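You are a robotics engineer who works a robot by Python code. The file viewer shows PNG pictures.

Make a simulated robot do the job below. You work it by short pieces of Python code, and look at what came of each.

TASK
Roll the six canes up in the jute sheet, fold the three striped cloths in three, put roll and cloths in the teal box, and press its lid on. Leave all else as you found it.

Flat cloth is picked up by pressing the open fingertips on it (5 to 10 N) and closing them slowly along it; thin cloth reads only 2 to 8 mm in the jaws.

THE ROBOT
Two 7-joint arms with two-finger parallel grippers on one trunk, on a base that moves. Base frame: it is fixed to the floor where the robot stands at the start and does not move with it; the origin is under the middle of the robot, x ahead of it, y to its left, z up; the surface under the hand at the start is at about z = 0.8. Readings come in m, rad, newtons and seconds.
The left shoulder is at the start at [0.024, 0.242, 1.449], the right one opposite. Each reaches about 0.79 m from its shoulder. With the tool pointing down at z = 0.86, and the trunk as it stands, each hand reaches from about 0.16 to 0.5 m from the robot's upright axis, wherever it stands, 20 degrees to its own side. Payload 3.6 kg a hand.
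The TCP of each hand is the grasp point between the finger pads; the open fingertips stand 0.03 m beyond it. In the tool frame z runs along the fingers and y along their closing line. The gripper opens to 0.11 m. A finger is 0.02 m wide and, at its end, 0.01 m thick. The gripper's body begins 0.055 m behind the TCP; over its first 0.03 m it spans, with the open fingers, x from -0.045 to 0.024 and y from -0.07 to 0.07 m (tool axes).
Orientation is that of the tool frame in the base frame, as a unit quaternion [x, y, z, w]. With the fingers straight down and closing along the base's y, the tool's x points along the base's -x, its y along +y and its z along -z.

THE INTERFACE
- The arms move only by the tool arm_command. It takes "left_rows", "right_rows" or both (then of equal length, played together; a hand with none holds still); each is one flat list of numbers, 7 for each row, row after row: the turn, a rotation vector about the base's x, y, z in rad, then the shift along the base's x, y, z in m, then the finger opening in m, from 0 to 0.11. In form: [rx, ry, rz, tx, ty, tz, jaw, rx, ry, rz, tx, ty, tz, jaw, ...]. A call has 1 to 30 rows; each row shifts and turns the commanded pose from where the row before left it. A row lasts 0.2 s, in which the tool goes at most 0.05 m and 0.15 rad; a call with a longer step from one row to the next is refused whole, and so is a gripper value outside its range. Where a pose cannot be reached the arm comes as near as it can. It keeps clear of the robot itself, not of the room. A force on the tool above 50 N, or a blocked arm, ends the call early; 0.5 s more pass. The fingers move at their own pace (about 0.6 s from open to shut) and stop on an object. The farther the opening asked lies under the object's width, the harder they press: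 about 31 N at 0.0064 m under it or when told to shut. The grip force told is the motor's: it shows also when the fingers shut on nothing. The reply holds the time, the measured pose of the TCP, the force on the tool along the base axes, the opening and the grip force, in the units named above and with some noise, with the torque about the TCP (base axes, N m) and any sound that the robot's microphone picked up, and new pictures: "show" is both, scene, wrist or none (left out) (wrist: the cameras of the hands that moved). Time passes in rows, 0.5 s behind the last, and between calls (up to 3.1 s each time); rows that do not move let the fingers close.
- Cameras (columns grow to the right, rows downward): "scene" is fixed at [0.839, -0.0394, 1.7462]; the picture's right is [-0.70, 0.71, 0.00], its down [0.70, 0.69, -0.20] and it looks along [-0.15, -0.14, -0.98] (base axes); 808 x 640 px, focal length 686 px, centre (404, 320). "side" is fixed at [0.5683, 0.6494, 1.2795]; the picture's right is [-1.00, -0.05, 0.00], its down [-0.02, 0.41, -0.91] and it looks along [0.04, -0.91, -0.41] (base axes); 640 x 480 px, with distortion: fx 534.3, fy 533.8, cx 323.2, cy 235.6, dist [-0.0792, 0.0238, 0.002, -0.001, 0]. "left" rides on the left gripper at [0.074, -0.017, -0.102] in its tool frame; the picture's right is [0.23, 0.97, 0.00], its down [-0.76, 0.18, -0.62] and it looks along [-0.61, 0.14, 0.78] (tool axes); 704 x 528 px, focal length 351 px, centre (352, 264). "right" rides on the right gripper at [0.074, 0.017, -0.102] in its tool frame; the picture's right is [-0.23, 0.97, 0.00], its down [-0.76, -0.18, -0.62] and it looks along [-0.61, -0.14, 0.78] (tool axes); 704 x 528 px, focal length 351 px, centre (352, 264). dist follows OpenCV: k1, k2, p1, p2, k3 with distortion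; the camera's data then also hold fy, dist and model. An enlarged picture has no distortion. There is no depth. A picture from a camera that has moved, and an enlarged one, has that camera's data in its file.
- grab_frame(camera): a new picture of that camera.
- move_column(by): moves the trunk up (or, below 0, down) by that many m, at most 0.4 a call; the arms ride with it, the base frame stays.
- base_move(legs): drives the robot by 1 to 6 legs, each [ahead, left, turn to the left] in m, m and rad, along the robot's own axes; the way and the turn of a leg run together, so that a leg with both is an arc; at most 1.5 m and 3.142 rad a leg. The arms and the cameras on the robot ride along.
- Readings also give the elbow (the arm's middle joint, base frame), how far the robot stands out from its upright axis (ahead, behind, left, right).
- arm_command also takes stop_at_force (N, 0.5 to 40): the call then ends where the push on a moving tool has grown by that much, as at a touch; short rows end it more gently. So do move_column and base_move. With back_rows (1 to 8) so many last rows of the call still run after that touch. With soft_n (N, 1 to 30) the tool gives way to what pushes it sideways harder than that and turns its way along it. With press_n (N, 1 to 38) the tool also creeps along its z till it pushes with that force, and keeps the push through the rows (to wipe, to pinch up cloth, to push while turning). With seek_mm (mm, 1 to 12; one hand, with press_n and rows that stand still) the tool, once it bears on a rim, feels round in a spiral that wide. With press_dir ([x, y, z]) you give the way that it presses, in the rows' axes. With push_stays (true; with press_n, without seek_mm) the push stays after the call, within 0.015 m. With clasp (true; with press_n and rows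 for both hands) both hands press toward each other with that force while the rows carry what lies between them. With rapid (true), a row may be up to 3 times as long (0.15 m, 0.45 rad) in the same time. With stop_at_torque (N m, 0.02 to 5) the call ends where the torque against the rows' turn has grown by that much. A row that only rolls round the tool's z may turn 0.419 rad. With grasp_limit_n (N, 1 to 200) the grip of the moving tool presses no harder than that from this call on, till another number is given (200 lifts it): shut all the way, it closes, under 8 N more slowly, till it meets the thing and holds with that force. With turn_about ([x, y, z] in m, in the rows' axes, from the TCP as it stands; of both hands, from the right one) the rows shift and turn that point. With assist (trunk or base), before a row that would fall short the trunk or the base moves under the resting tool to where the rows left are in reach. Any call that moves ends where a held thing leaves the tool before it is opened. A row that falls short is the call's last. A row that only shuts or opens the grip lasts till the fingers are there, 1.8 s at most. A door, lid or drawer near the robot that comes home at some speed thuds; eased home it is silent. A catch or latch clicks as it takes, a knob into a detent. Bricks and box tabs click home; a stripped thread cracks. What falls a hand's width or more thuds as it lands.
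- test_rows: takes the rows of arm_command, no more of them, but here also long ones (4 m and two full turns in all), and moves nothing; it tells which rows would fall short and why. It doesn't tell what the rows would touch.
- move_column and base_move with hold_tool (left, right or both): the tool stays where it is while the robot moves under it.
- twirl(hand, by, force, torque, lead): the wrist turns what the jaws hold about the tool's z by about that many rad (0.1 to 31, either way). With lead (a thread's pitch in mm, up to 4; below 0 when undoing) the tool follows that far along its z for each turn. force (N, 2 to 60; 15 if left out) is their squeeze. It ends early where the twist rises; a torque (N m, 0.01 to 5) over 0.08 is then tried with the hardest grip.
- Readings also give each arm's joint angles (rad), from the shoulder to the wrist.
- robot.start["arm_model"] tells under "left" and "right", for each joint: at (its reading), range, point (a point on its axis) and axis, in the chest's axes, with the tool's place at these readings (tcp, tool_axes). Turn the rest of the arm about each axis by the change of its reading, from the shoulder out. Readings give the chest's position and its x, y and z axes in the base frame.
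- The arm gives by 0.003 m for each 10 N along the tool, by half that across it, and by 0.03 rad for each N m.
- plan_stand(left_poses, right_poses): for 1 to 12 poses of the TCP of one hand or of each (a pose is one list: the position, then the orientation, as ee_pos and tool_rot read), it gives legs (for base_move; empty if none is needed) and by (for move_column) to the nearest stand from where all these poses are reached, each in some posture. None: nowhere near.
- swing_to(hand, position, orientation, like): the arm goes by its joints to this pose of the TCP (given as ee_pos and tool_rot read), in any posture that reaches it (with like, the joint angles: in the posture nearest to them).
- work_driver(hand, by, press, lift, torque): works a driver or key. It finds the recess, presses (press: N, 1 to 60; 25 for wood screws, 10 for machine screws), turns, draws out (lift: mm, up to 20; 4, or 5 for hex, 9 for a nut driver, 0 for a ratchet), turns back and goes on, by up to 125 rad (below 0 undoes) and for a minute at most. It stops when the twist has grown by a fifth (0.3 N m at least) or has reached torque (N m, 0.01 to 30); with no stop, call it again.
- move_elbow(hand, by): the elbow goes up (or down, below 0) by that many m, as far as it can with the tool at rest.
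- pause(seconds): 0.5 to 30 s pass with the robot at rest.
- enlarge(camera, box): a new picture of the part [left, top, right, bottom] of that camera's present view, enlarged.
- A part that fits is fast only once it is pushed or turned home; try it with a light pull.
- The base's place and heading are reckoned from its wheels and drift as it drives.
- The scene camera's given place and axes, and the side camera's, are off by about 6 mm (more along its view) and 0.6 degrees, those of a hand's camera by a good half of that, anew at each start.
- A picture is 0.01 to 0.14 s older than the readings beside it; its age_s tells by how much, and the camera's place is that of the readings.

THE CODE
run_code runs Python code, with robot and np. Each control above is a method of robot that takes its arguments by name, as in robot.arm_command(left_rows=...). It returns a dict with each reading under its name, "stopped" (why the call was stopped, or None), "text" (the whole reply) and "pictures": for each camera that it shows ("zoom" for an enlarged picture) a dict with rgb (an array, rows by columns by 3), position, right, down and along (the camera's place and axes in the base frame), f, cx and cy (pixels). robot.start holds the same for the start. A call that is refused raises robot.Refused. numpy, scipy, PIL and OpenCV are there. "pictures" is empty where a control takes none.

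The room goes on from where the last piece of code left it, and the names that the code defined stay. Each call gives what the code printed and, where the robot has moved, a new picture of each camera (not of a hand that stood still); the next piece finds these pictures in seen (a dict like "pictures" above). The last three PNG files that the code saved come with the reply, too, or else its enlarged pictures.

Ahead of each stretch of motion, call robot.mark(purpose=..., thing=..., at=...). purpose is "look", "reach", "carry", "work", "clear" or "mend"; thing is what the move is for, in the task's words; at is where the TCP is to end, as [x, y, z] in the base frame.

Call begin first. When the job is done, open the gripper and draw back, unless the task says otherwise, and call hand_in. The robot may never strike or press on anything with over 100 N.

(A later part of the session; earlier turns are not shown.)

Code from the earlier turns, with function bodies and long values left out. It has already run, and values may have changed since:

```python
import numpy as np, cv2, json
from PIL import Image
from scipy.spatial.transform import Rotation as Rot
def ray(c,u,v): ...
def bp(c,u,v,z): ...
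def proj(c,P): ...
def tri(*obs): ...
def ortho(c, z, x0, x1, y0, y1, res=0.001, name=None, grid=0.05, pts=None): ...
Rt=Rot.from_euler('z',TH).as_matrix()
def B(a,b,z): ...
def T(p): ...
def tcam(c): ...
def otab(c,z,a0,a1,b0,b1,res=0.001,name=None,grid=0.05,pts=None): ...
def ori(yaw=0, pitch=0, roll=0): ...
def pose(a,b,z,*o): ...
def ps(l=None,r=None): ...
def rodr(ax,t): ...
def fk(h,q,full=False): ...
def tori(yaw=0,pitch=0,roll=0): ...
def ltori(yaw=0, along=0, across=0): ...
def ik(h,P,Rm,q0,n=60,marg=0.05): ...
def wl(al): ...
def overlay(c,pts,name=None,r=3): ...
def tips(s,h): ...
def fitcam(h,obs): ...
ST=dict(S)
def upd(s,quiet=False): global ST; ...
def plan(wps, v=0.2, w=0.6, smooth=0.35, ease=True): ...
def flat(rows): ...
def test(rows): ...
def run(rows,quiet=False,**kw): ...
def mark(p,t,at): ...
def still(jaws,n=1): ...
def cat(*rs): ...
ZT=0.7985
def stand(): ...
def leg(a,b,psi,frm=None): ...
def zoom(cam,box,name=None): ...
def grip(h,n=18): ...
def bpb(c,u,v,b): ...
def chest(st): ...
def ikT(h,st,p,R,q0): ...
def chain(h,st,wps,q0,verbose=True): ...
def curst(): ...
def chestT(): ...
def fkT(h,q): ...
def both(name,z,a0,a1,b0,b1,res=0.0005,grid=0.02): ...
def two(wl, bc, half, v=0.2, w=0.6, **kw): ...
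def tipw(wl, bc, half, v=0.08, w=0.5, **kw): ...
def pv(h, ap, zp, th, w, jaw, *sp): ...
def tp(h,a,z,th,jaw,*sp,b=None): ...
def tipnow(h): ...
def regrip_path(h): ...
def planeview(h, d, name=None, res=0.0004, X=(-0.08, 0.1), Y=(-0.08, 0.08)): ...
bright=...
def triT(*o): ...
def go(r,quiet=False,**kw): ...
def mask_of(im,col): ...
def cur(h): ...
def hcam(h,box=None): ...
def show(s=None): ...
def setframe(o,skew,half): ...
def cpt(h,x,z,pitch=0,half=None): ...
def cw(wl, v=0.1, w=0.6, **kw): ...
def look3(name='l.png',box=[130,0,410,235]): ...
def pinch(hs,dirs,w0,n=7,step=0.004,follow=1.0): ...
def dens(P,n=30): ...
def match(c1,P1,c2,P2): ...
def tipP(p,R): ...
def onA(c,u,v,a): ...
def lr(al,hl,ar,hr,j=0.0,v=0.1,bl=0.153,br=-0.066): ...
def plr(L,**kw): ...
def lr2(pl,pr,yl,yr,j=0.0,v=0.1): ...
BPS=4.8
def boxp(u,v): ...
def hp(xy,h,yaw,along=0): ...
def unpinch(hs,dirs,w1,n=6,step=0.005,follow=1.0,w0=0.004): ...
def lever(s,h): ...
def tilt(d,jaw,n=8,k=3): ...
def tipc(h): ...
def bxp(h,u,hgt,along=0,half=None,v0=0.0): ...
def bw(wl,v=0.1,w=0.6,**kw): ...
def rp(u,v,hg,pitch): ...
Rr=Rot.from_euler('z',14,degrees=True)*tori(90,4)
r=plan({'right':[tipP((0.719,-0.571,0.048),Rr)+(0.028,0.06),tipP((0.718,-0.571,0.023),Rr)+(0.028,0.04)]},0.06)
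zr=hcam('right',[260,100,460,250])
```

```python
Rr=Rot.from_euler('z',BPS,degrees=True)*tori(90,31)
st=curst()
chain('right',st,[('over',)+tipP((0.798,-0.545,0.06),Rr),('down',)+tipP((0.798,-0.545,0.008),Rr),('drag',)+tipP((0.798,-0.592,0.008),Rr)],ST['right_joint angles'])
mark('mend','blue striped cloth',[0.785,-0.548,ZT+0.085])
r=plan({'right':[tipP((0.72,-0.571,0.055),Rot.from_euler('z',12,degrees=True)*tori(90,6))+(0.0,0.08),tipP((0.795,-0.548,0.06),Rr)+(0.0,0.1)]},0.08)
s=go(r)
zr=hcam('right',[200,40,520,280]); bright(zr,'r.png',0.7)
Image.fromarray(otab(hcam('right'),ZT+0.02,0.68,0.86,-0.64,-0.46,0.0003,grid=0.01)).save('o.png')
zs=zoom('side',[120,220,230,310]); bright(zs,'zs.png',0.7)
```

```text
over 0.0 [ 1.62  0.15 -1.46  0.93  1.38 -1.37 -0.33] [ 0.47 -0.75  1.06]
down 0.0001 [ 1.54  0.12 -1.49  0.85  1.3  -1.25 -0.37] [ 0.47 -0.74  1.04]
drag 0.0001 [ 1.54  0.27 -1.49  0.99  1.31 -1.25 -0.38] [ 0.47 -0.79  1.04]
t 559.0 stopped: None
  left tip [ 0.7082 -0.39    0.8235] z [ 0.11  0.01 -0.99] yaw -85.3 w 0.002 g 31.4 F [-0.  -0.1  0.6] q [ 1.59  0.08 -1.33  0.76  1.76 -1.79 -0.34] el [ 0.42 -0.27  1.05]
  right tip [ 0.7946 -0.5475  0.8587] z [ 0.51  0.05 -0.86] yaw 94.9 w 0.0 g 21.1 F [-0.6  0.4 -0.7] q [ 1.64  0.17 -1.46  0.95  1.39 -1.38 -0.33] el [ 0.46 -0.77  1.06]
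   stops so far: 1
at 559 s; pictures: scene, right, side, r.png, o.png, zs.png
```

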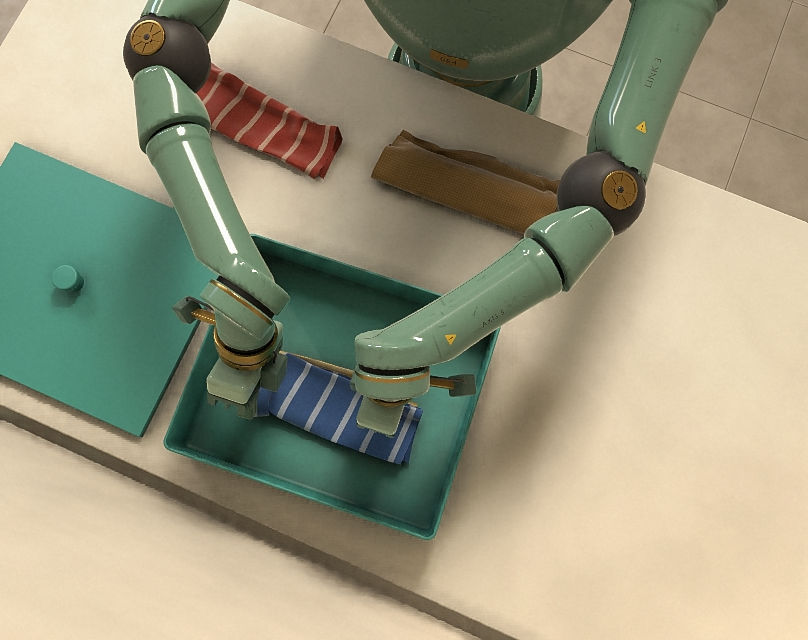

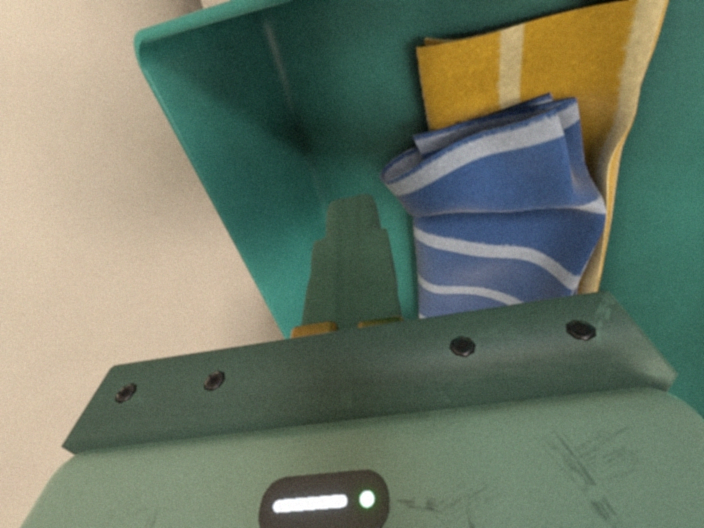

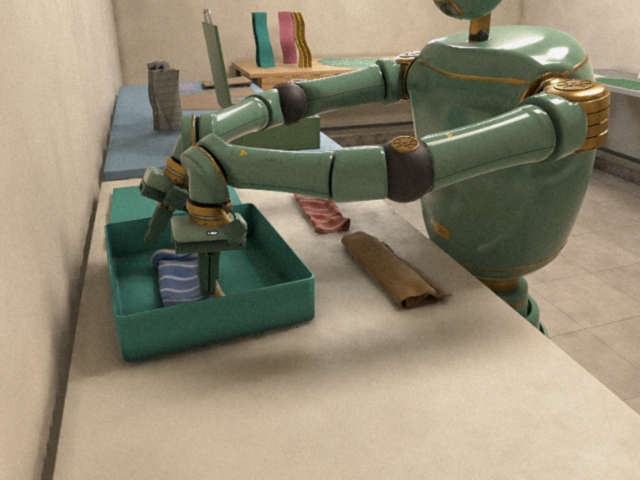

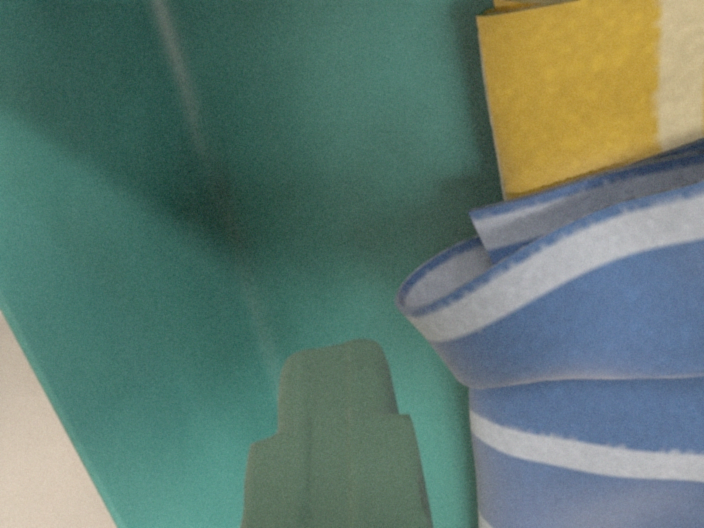

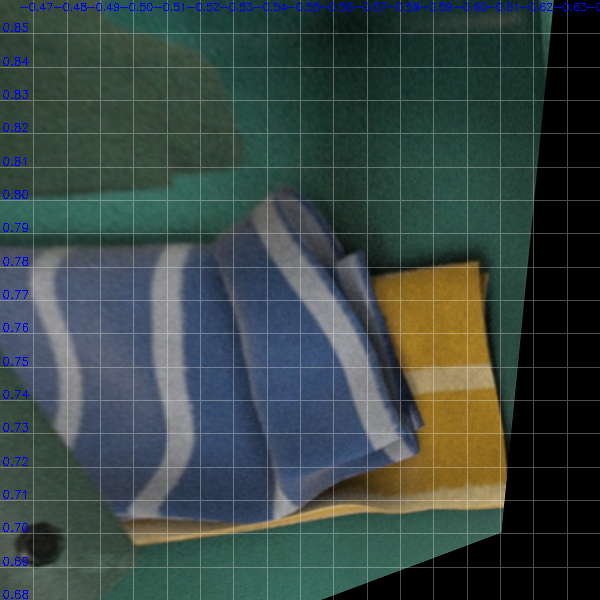

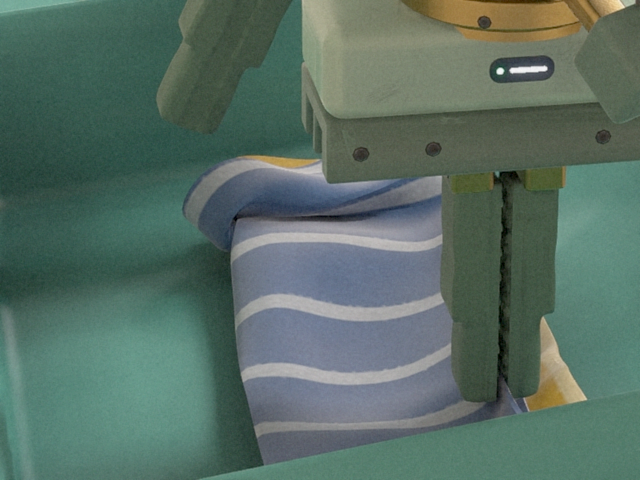

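```python
mark('mend','blue striped cloth',[0.78,-0.588,ZT+0.035])
Rr=Rot.from_euler('z',BPS,degrees=True)*tori(90,28)
r=plan({'right':[tipP((0.793,-0.548,0.03),Rr)+(0.0,0.06),tipP((0.793,-0.548,0.013),Rr)+(0.0,0.04)]},0.06)
s=go(r,quiet=True)
s=run(still({'right':0.0},4),press_n=3,press_dir=[0,0,-1])
zr=hcam('right',[200,40,560,310]); bright(zr,'r.png',0.7)
```

```text
t 561.7 stopped: None
  left tip [ 0.708  -0.3901  0.8236] z [ 0.11  0.01 -0.99] yaw -85.3 w 0.002 g 31.2 F [-0.2 -0.2  0.8] q [ 1.59  0.08 -1.33  0.76  1.76 -1.79 -0.34] el [ 0.42 -0.27  1.05]
  right tip [ 0.7926 -0.5479  0.8088] z [ 0.47  0.04 -0.88] yaw 94.9 w 0.0 g 21.3 F [-0.8  0.3  1.8] q [ 1.57  0.11 -1.46  0.81  1.37 -1.31 -0.42] el [ 0.46 -0.75  1.04]
   stops so far: 1
at 562 s; pictures: scene, right, side, r.png
```

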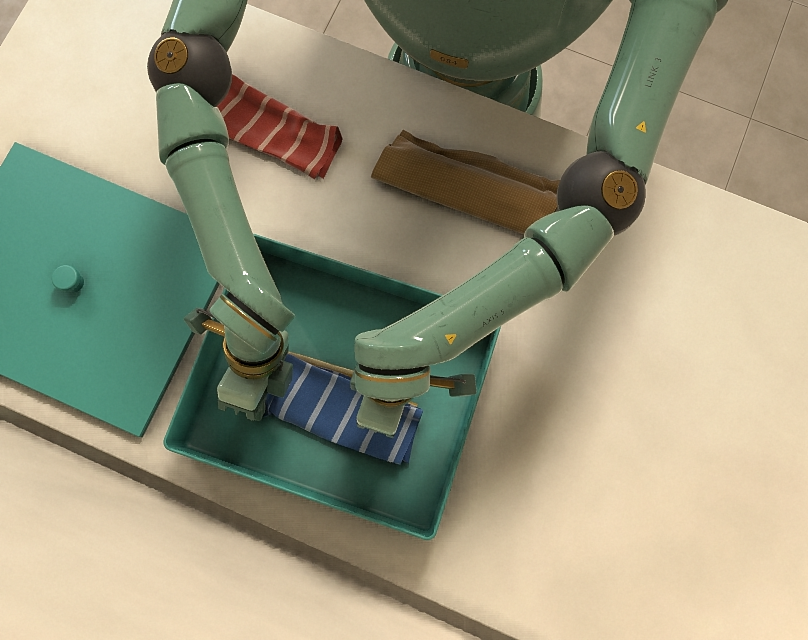

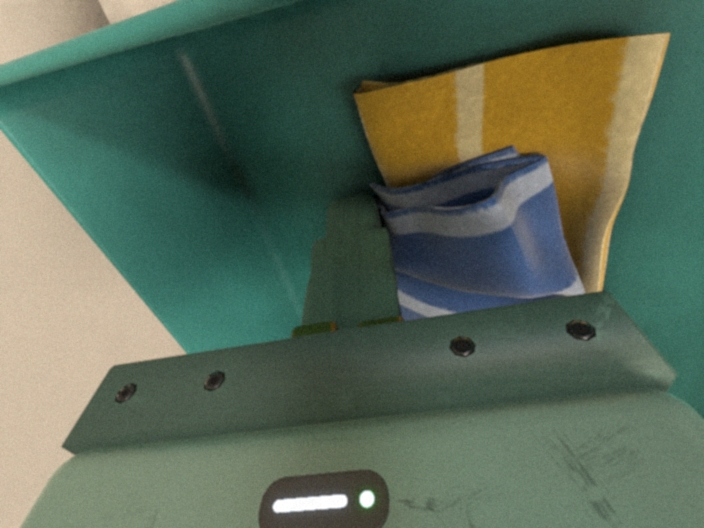

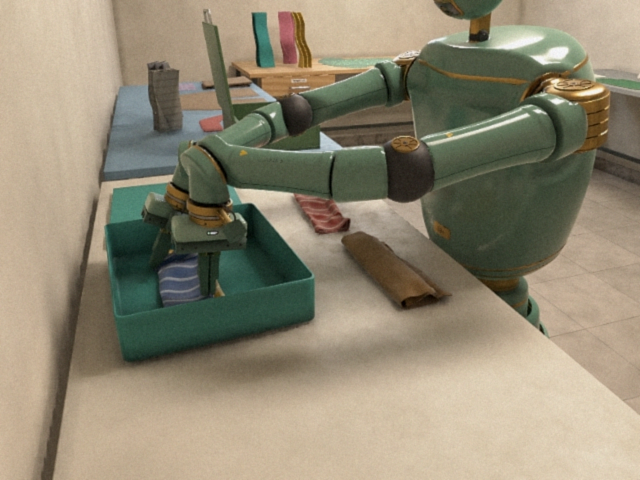

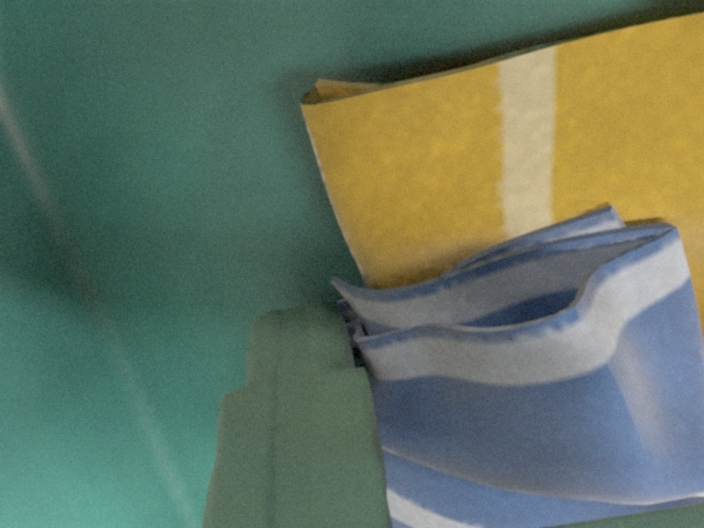

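```python
d=Rt@np.array([0.0002,-0.004,0])
s=run({'right':np.array([[0,0,0,*d,0.0]]*6)},press_n=3,press_dir=[0,0,-1])
zr=hcam('right',[300,20,700,320]); bright(zr,'r.png',0.7)
z=zoom('scene',[190,320,440,500]); bright(z,'z.png',0.8)
```

```text
t 563.4 stopped: None
  left tip [ 0.7081 -0.39    0.8235] z [ 0.11  0.01 -0.99] yaw -85.3 w 0.002 g 31.3 F [ 0.1 -0.4  0.7] q [ 1.59  0.08 -1.33  0.76  1.76 -1.79 -0.34] el [ 0.42 -0.27  1.05]
  right tip [ 0.7938 -0.5726  0.8079] z [ 0.47  0.04 -0.88] yaw 94.9 w 0.0 g 20.9 F [-0.6  1.5  2.4] q [ 1.56  0.19 -1.45  0.89  1.37 -1.31 -0.42] el [ 0.46 -0.77  1.04]
   stops so far: 1
at 564 s; pictures: scene, right, side, r.png, z.png
```

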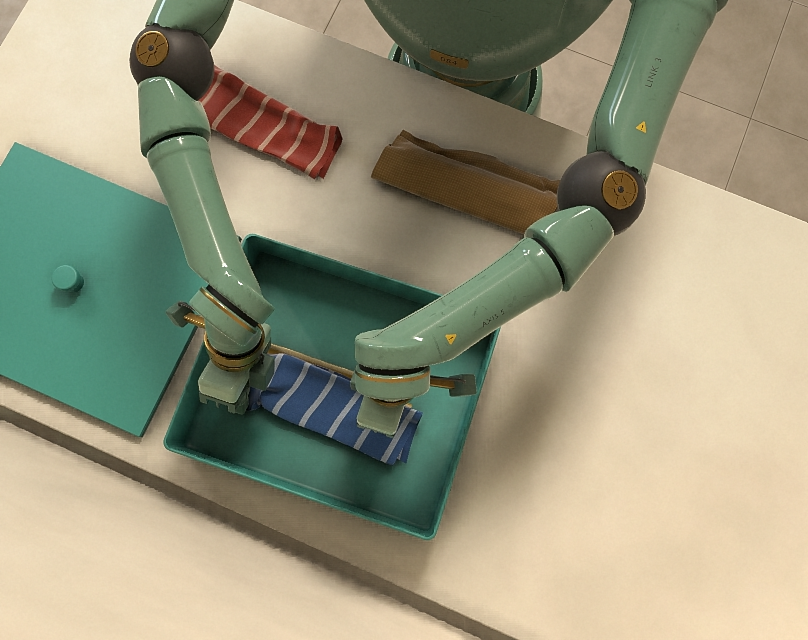

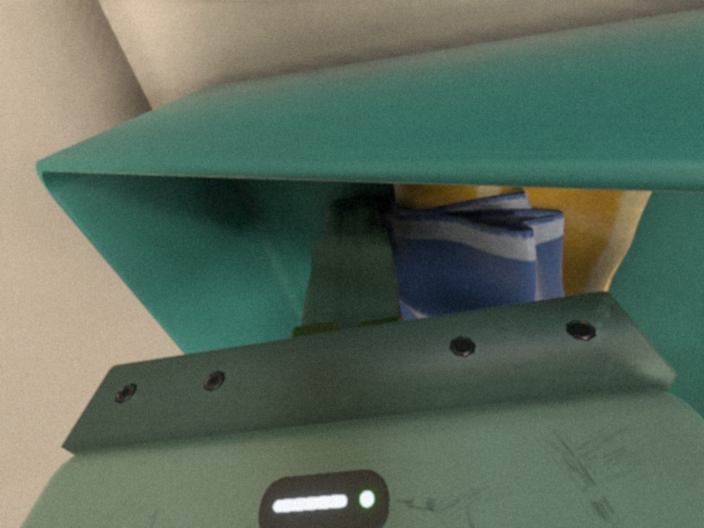

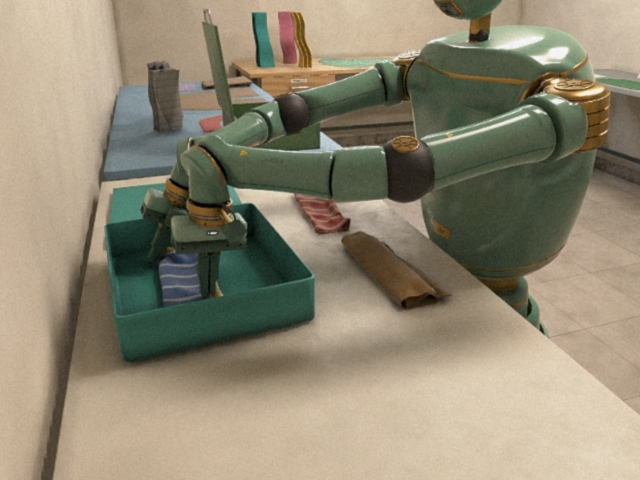

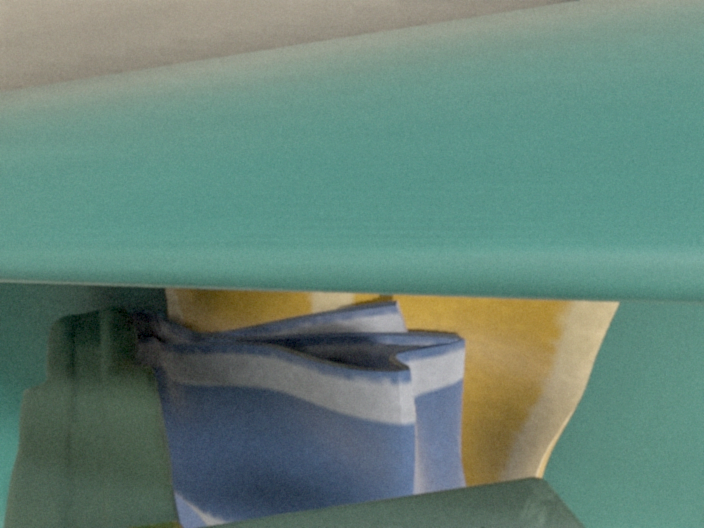

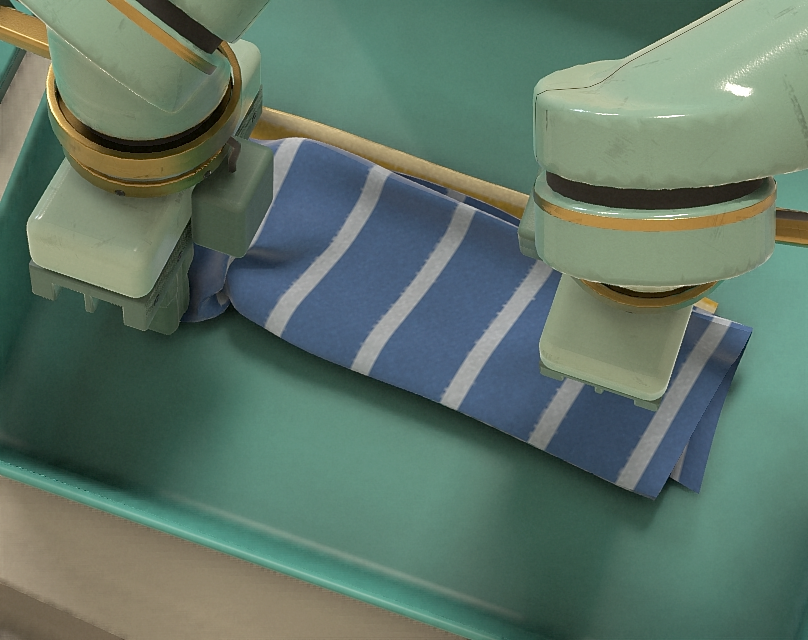

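```python
mark('mend','blue striped cloth',[0.752,-0.395,ZT+0.04])
Rl=Rot.from_euler('z',BPS,degrees=True)*tori(-90,20)
r=plan({'left':[cpt('left',0.005,0.025,6)+(0.016,0.05),cpt('left',-0.010,0.028,6)+(0.016,0.04),cpt('left',-0.012,0.055,8)+(0.016,0.08),tipP((0.762,-0.392,0.05),Rl)+(0.0,0.1),tipP((0.765,-0.392,0.016),Rl)+(0.0,0.06)]},0.06)
s=go(r,quiet=True)
s=run(still({'left':0.0},4),press_n=5,press_dir=[0,0,-1])
z=zoom('scene',[190,320,440,500]); bright(z,'z.png',0.8)
```

```text
t 567.8 stopped: None
  left tip [ 0.7645 -0.3919  0.81  ] z [ 0.34  0.03 -0.94] yaw -85.3 w 0.0 g 24.2 F [0.7 0.1 1.9] q [ 1.57 -0.   -1.37  0.61  1.49 -1.45 -0.5 ] el [ 0.42 -0.29  1.05]
  right tip [ 0.7937 -0.5724  0.8079] z [ 0.47  0.04 -0.88] yaw 94.9 w 0.0 g 21.0 F [-0.2  0.9  2.3] q [ 1.56  0.18 -1.45  0.88  1.36 -1.31 -0.42] el [ 0.46 -0.77  1.04]
   stops so far: 1
at 568 s; pictures: scene, left, side, z.png
```

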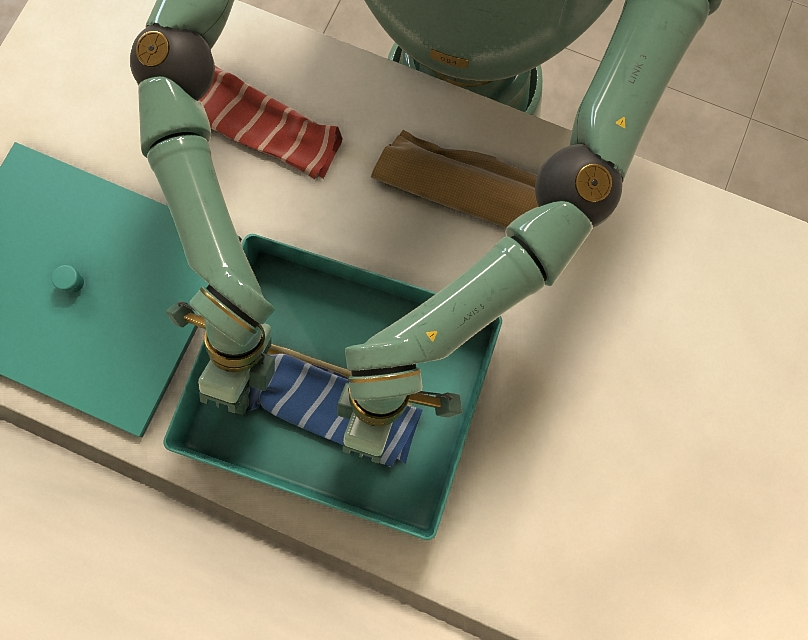

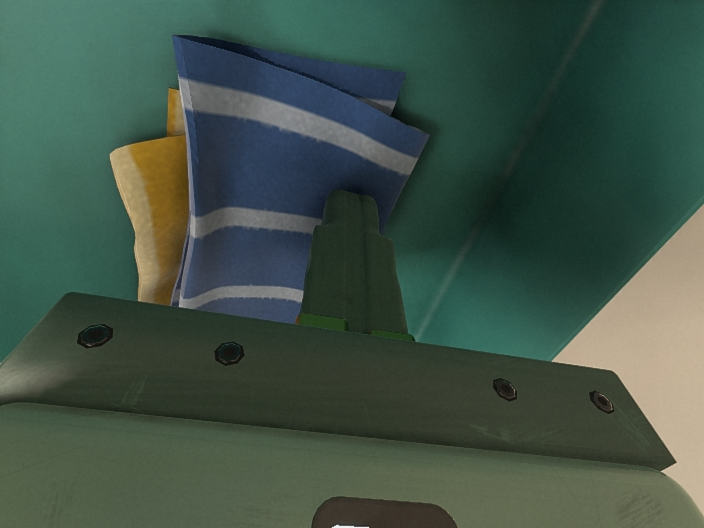

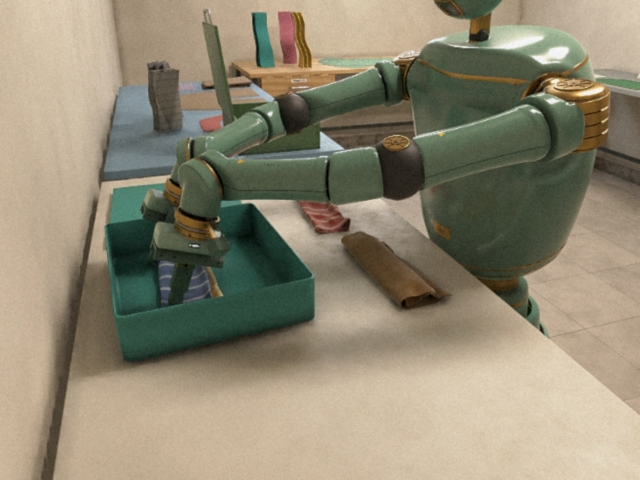

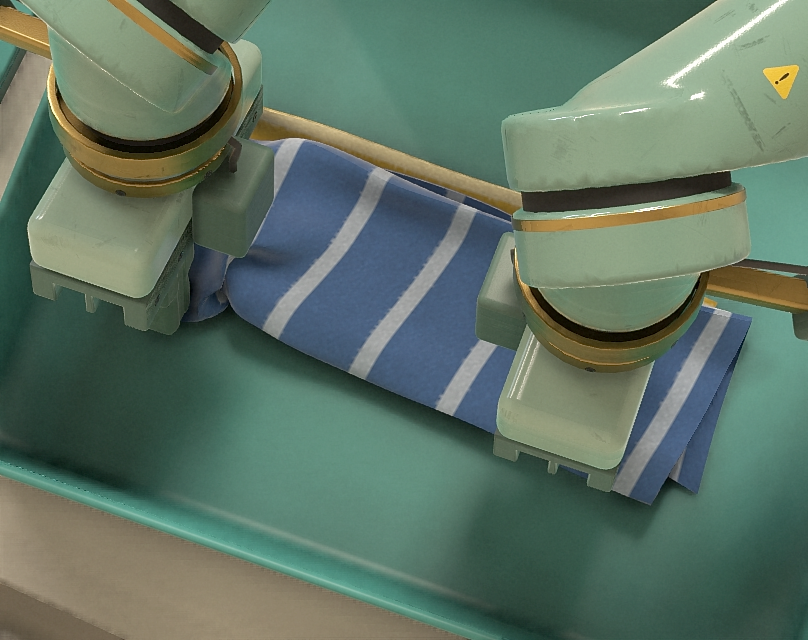

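```python
mark('mend','blue striped cloth',[0.781,-0.593,ZT+0.035])
d=Rt@np.array([0.0,-0.0035,0])
s=run({'left':np.array([[0,0,0,0,0,0,0.0]]*8),'right':np.array([[0,0,0,0,0,0,0.0]]*2+[[0,0,0,*d,0.0]]*6)},press_n=4,press_dir=[0,0,-1])
z=zoom('scene',[190,320,440,500]); bright(z,'z.png',0.8)
zs=zoom('side',[120,220,250,320]); bright(zs,'zs.png',0.7)
```

```text
t 569.9 stopped: None
  left tip [ 0.7643 -0.3922  0.8095] z [ 0.34  0.03 -0.94] yaw -85.4 w 0.0 g 24.6 F [0.  0.  3.7] q [ 1.57 -0.01 -1.37  0.6   1.48 -1.45 -0.5 ] el [ 0.42 -0.29  1.05]
  right tip [ 0.7935 -0.5927  0.8075] z [ 0.47  0.04 -0.88] yaw 94.8 w 0.0 g 21.5 F [-1.1  1.5  3.9] q [ 1.55  0.25 -1.44  0.94  1.37 -1.31 -0.43] el [ 0.45 -0.79  1.04]
   stops so far: 1
at 570 s; pictures: scene, right, side, z.png, zs.png
```

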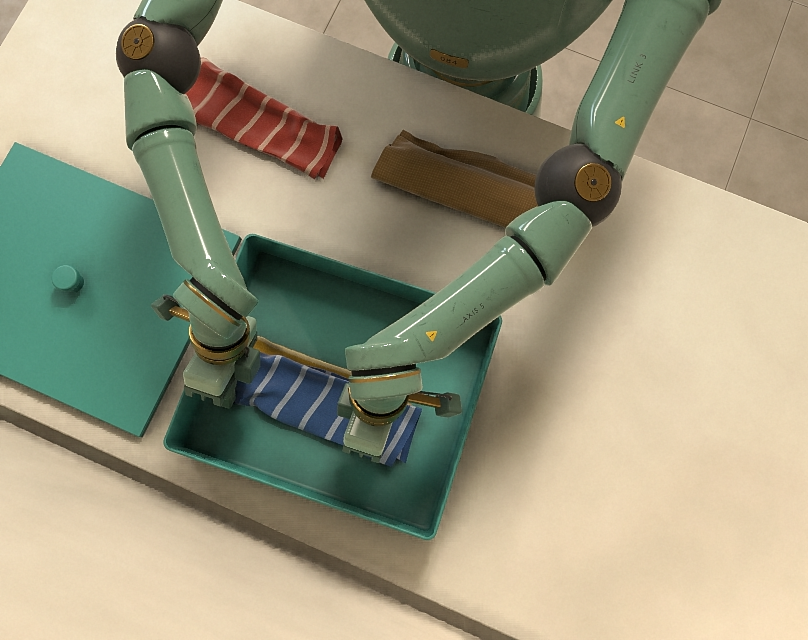

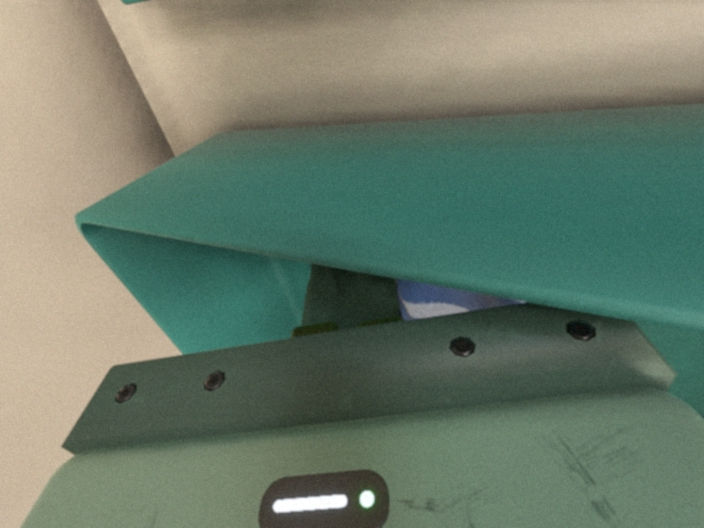

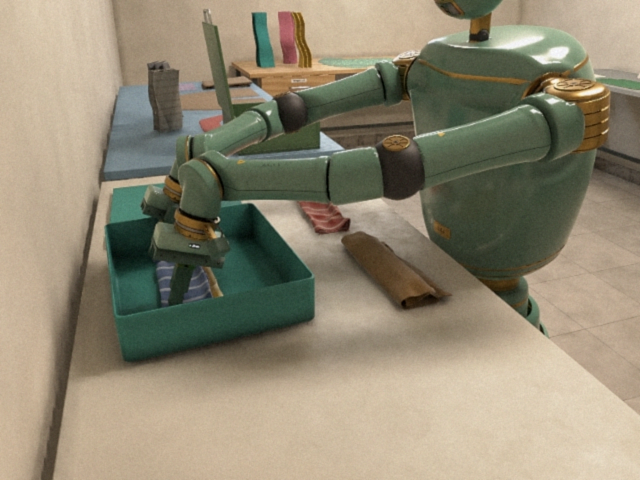

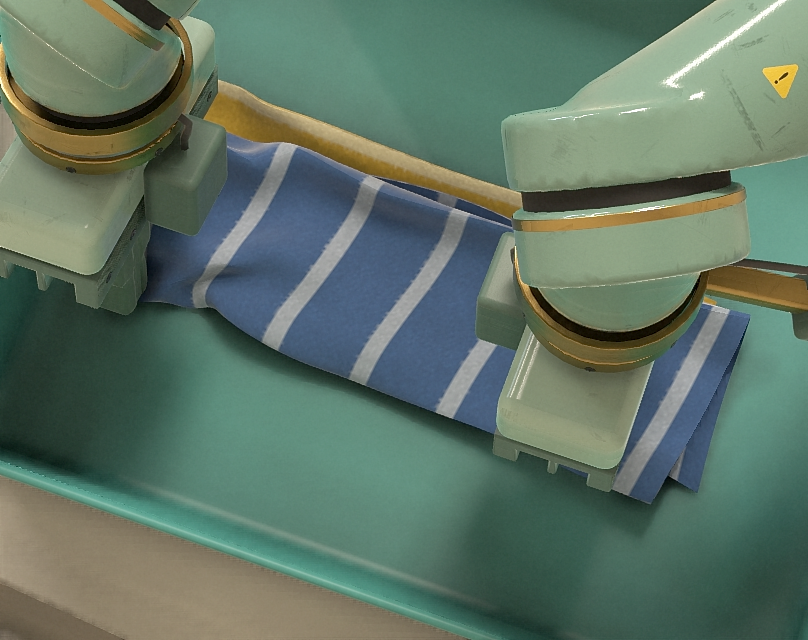

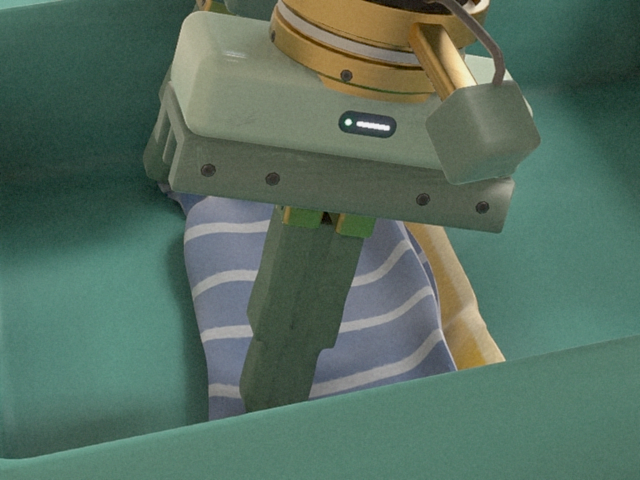

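```python
mark('clear','blue striped cloth',[0.55,-0.48,ZT+0.16])
pl,pr=tipc('left'),tipc('right')
setframe(boxp(0,-0.015),BPS,0.09)
r=plan({'left':[(cur('left')[0]+[0,0,0.035],None,0.0,0.06),cpt('left',0.02,0.115,15)+(0.01,0.15),cpt('left',-0.17,0.13,0)+(0.03,0.2)],
        'right':[(cur('right')[0]+[0,0.002,0.035],None,0.0,0.06),cpt('right',0.03,0.115,18)+(0.01,0.15),cpt('right',-0.17,0.13,0)+(0.03,0.2)]},0.1)
s=go(r)
z=zoom('scene',[190,310,450,510]); bright(z,'z.png',0.8)
Image.fromarray(otab(z,ZT+0.02,0.64,0.84,-0.64,-0.3,0.0004,grid=0.02)).save('o.png')
zs=zoom('side',[120,220,250,320]); bright(zs,'zs.png',0.7)
```

```text
t 573.2 stopped: None
  left tip [ 0.5344 -0.3976  0.9272] z [ 0. -0. -1.] yaw -85.1 w 0.029 g 0.0 F [-0.3  0.1  0.5] q [ 1.81  0.46 -1.47  1.74  2.29 -2.05  0.42] el [ 0.4  -0.15  1.12]
  right tip [ 0.5481 -0.5791  0.9273] z [-0. -0. -1.] yaw 95.0 w 0.029 g 0.1 F [-0.4  0.7 -0.2] q [ 1.87  0.49 -1.53  1.75  2.32 -2.01  0.35] el [ 0.45 -0.86  1.13]
   stops so far: 1
at 573 s; pictures: scene, right, left, side, z.png, o.png, zs.png
```

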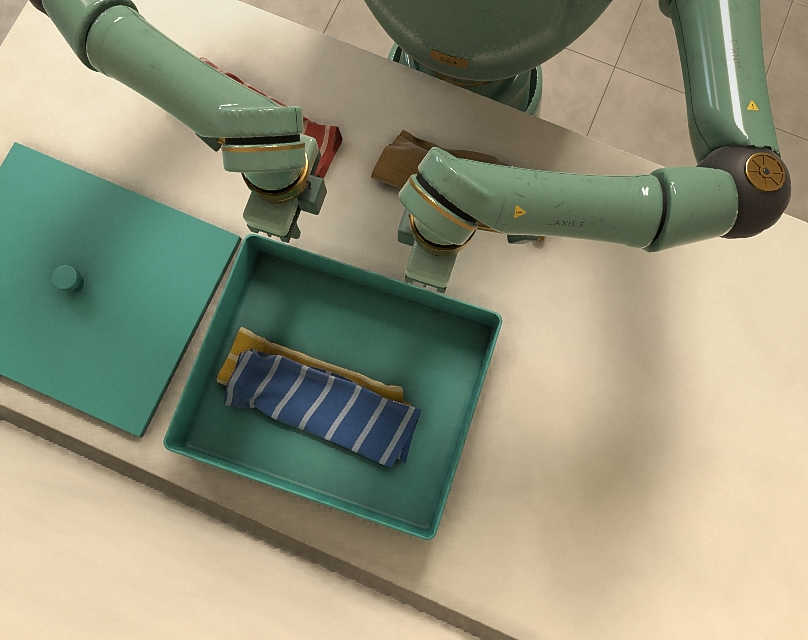

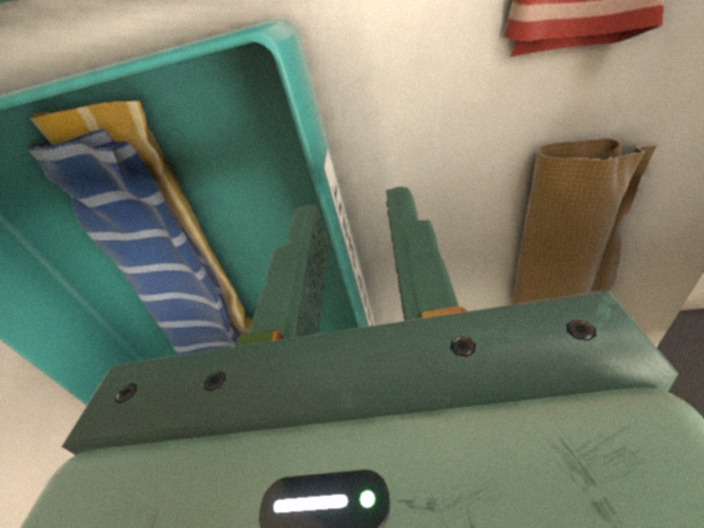

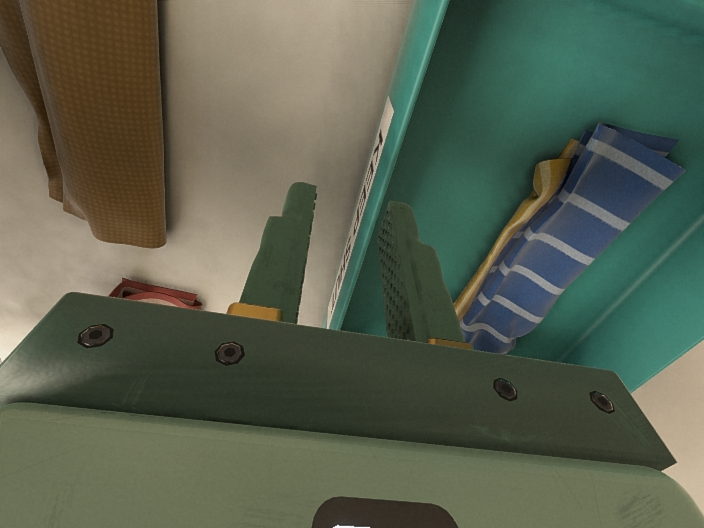

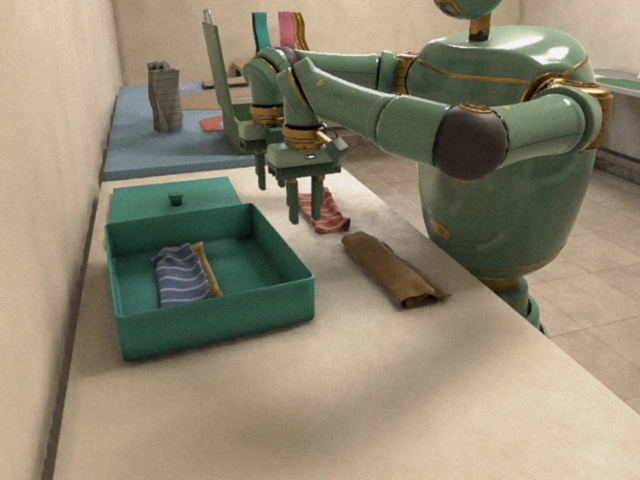

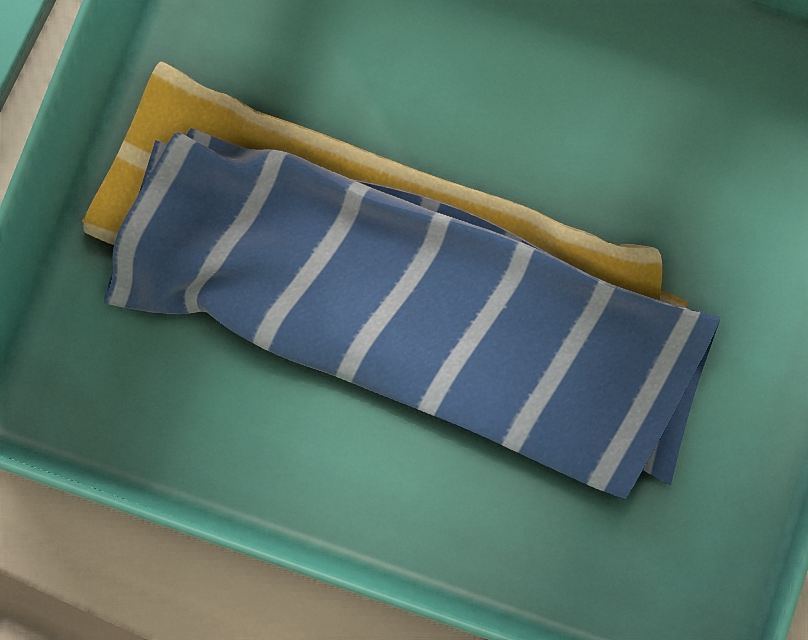

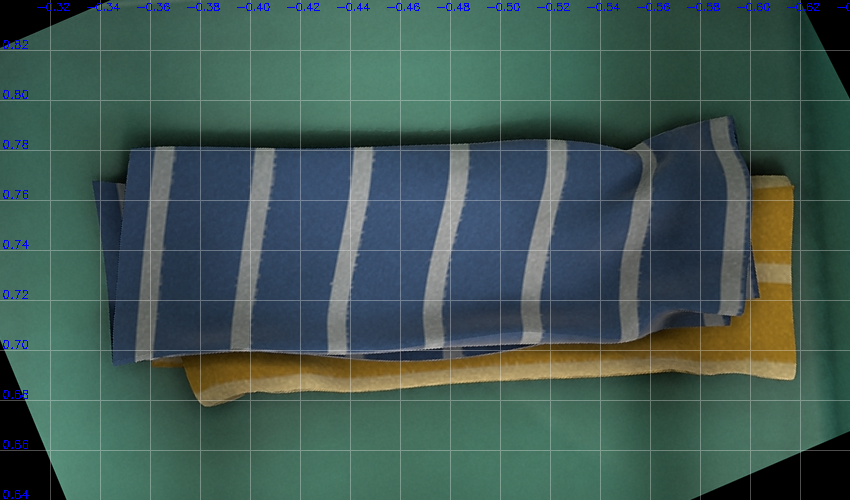

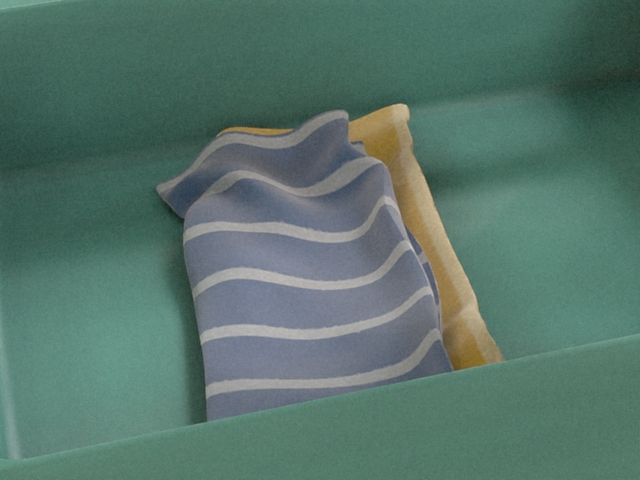

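```python
mark('reach','red striped cloth',[0.362,-0.738,ZT+0.08])
s=upd(robot.base_move(legs=[leg(-0.045,-0.715,-4.0)])); print(stand())
setframe((0.360,-0.738),-6.0,0.089)
r=cw([(0.03,0.085,0,0.032,0.14),(0.0,0.05,0,0.032,0.1)])
s=go(r)
both('b0.png',ZT+0.012,0.31,0.47,-0.9,-0.58,res=0.0004)
z=zoom('scene',[150,30,370,200]); Image.fromarray(otab(z,ZT+0.012,0.31,0.47,-0.9,-0.58,0.0004,grid=0.02)).save('o.png')
```

```text
t 575.3 stopped: None
  left tip [ 0.4554 -0.6679  0.9268] z [ 0. -0. -1.] yaw -93.7 w 0.029 g 0.1 F [ 0.2 -0.2  0.6] q [ 1.81  0.46 -1.47  1.74  2.29 -2.05  0.42] el [ 0.36 -0.4   1.12]
  right tip [ 0.4428 -0.8488  0.9266] z [-0.01 -0.   -1.  ] yaw 86.5 w 0.029 g 0.0 F [-0.8  0.6 -0.2] q [ 1.87  0.48 -1.53  1.75  2.32 -2.01  0.35] el [ 0.3  -1.12  1.13]
   stops so far: 1
[-0.05074157 -0.71283055 -4.36963238]
t 577.2 stopped: None
  left tip [ 0.3694 -0.6479  0.8483] z [ 0.  0. -1.] yaw -95.8 w 0.032 g 0.0 F [ 0.2 -0.3  0.7] q [ 1.65  0.57 -1.55  2.11  2.06 -1.93  0.56] el [ 0.34 -0.37  1.07]
  right tip [ 0.3505 -0.8257  0.8481] z [-0. -0. -1.] yaw 84.3 w 0.032 g 0.0 F [-0.5  0.7 -0.5] q [ 1.74  0.51 -1.64  2.1   2.07 -1.84  0.63] el [ 0.3  -1.12  1.09]
   stops so far: 1
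at 577 s; pictures: scene, right, left, side, b0.png, o.png
```

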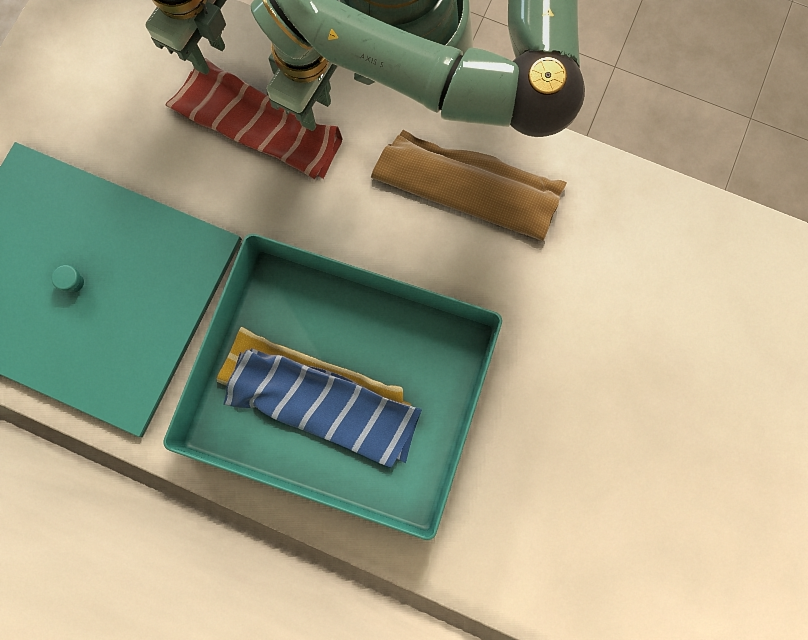

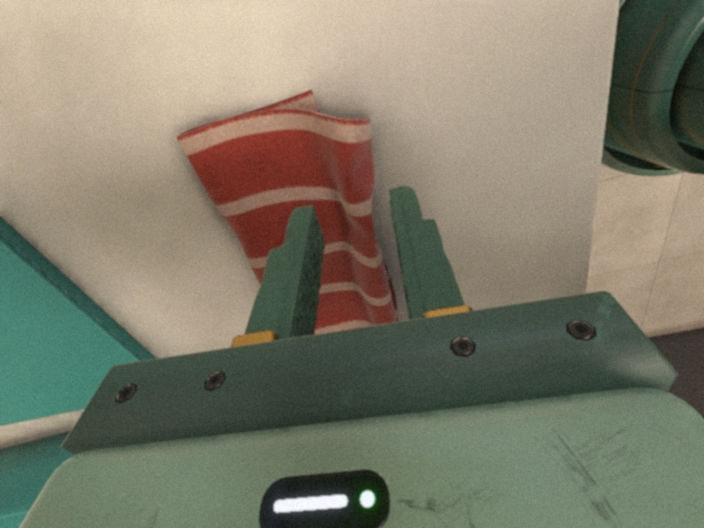

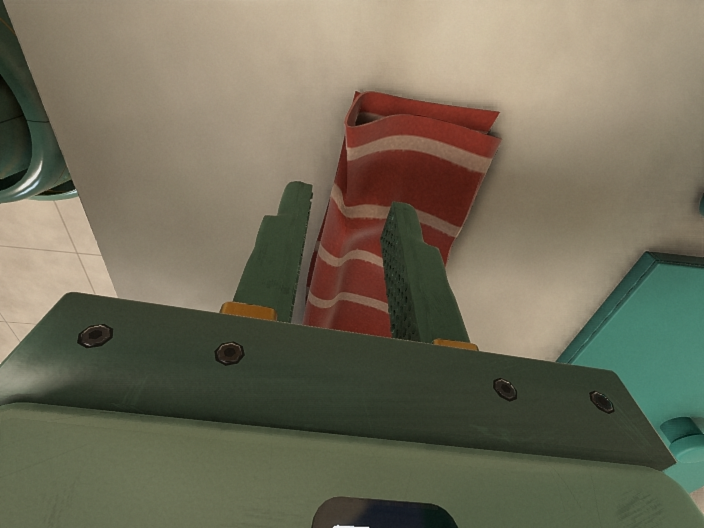

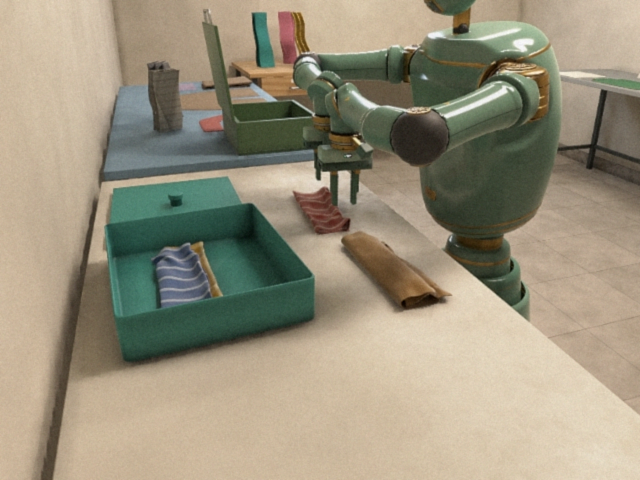

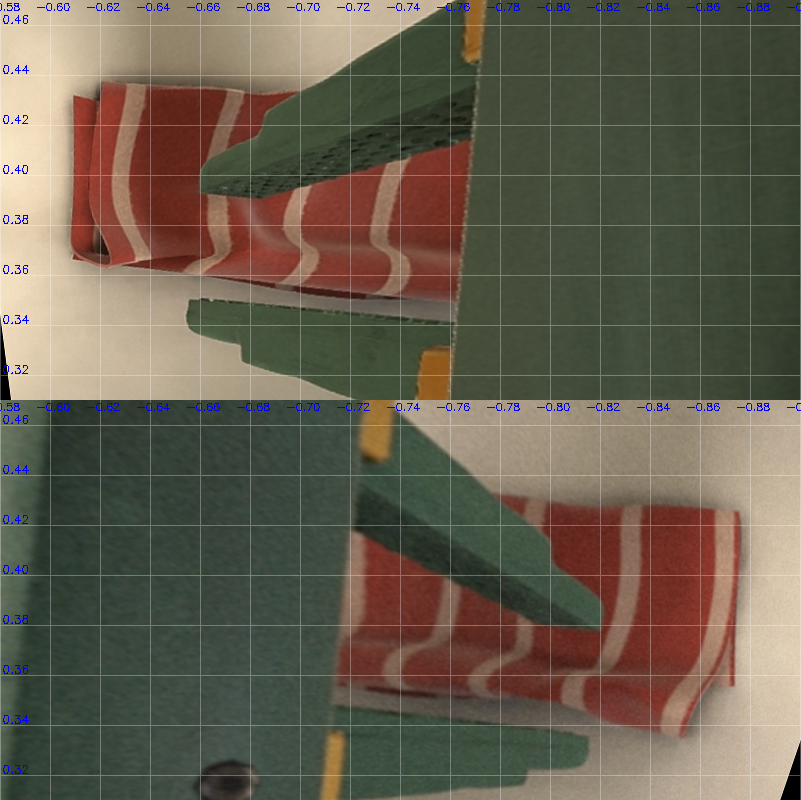

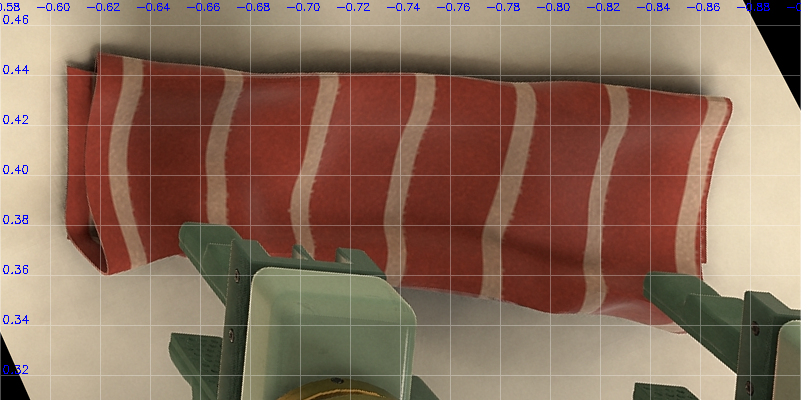

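```python
r=cw([((0.001,0.001),0.02,0,0.032,0.07),((0.001,0.001),0.003,0,0.032,0.04)])
s=go(r,quiet=True); print(T(s['left_wrist_force']),T(s['right_wrist_force']))
rr=np.array([[0,0,0,0,0,0,w] for w in (0.026,0.02,0.014,0.009,0.0,0.0)])
s=run({'left':rr,'right':rr.copy()})
c=hcam('left',[220,60,500,270]); bright(c,'l.png',0.7)
c=hcam('right',[210,60,490,270]); bright(c,'r.png',0.7)
```

```text
[-0.16529472 -0.15059103  0.3       ] [-0.4157734  0.5891795 -0.2      ]
t 586.6 stopped: None
  left tip [ 0.3703 -0.6499  0.802 ] z [-0.   -0.01 -1.  ] yaw -95.9 w 0.0028 g 11.9 F [-0.1 -0.7  0.9] q [ 1.52  0.56 -1.56  2.07  1.91 -1.89  0.51] el [ 0.34 -0.37  1.03]
  right tip [ 0.3528 -0.8267  0.8026] z [ 0.  0. -1.] yaw 83.9 w 0.0024 g 31.2 F [-0.1  1.3  1.2] q [ 1.61  0.52 -1.65  2.07  1.91 -1.81  0.6 ] el [ 0.29 -1.12  1.05]
   stops so far: 1
at 587 s; pictures: scene, right, left, side, l.png, r.png
```

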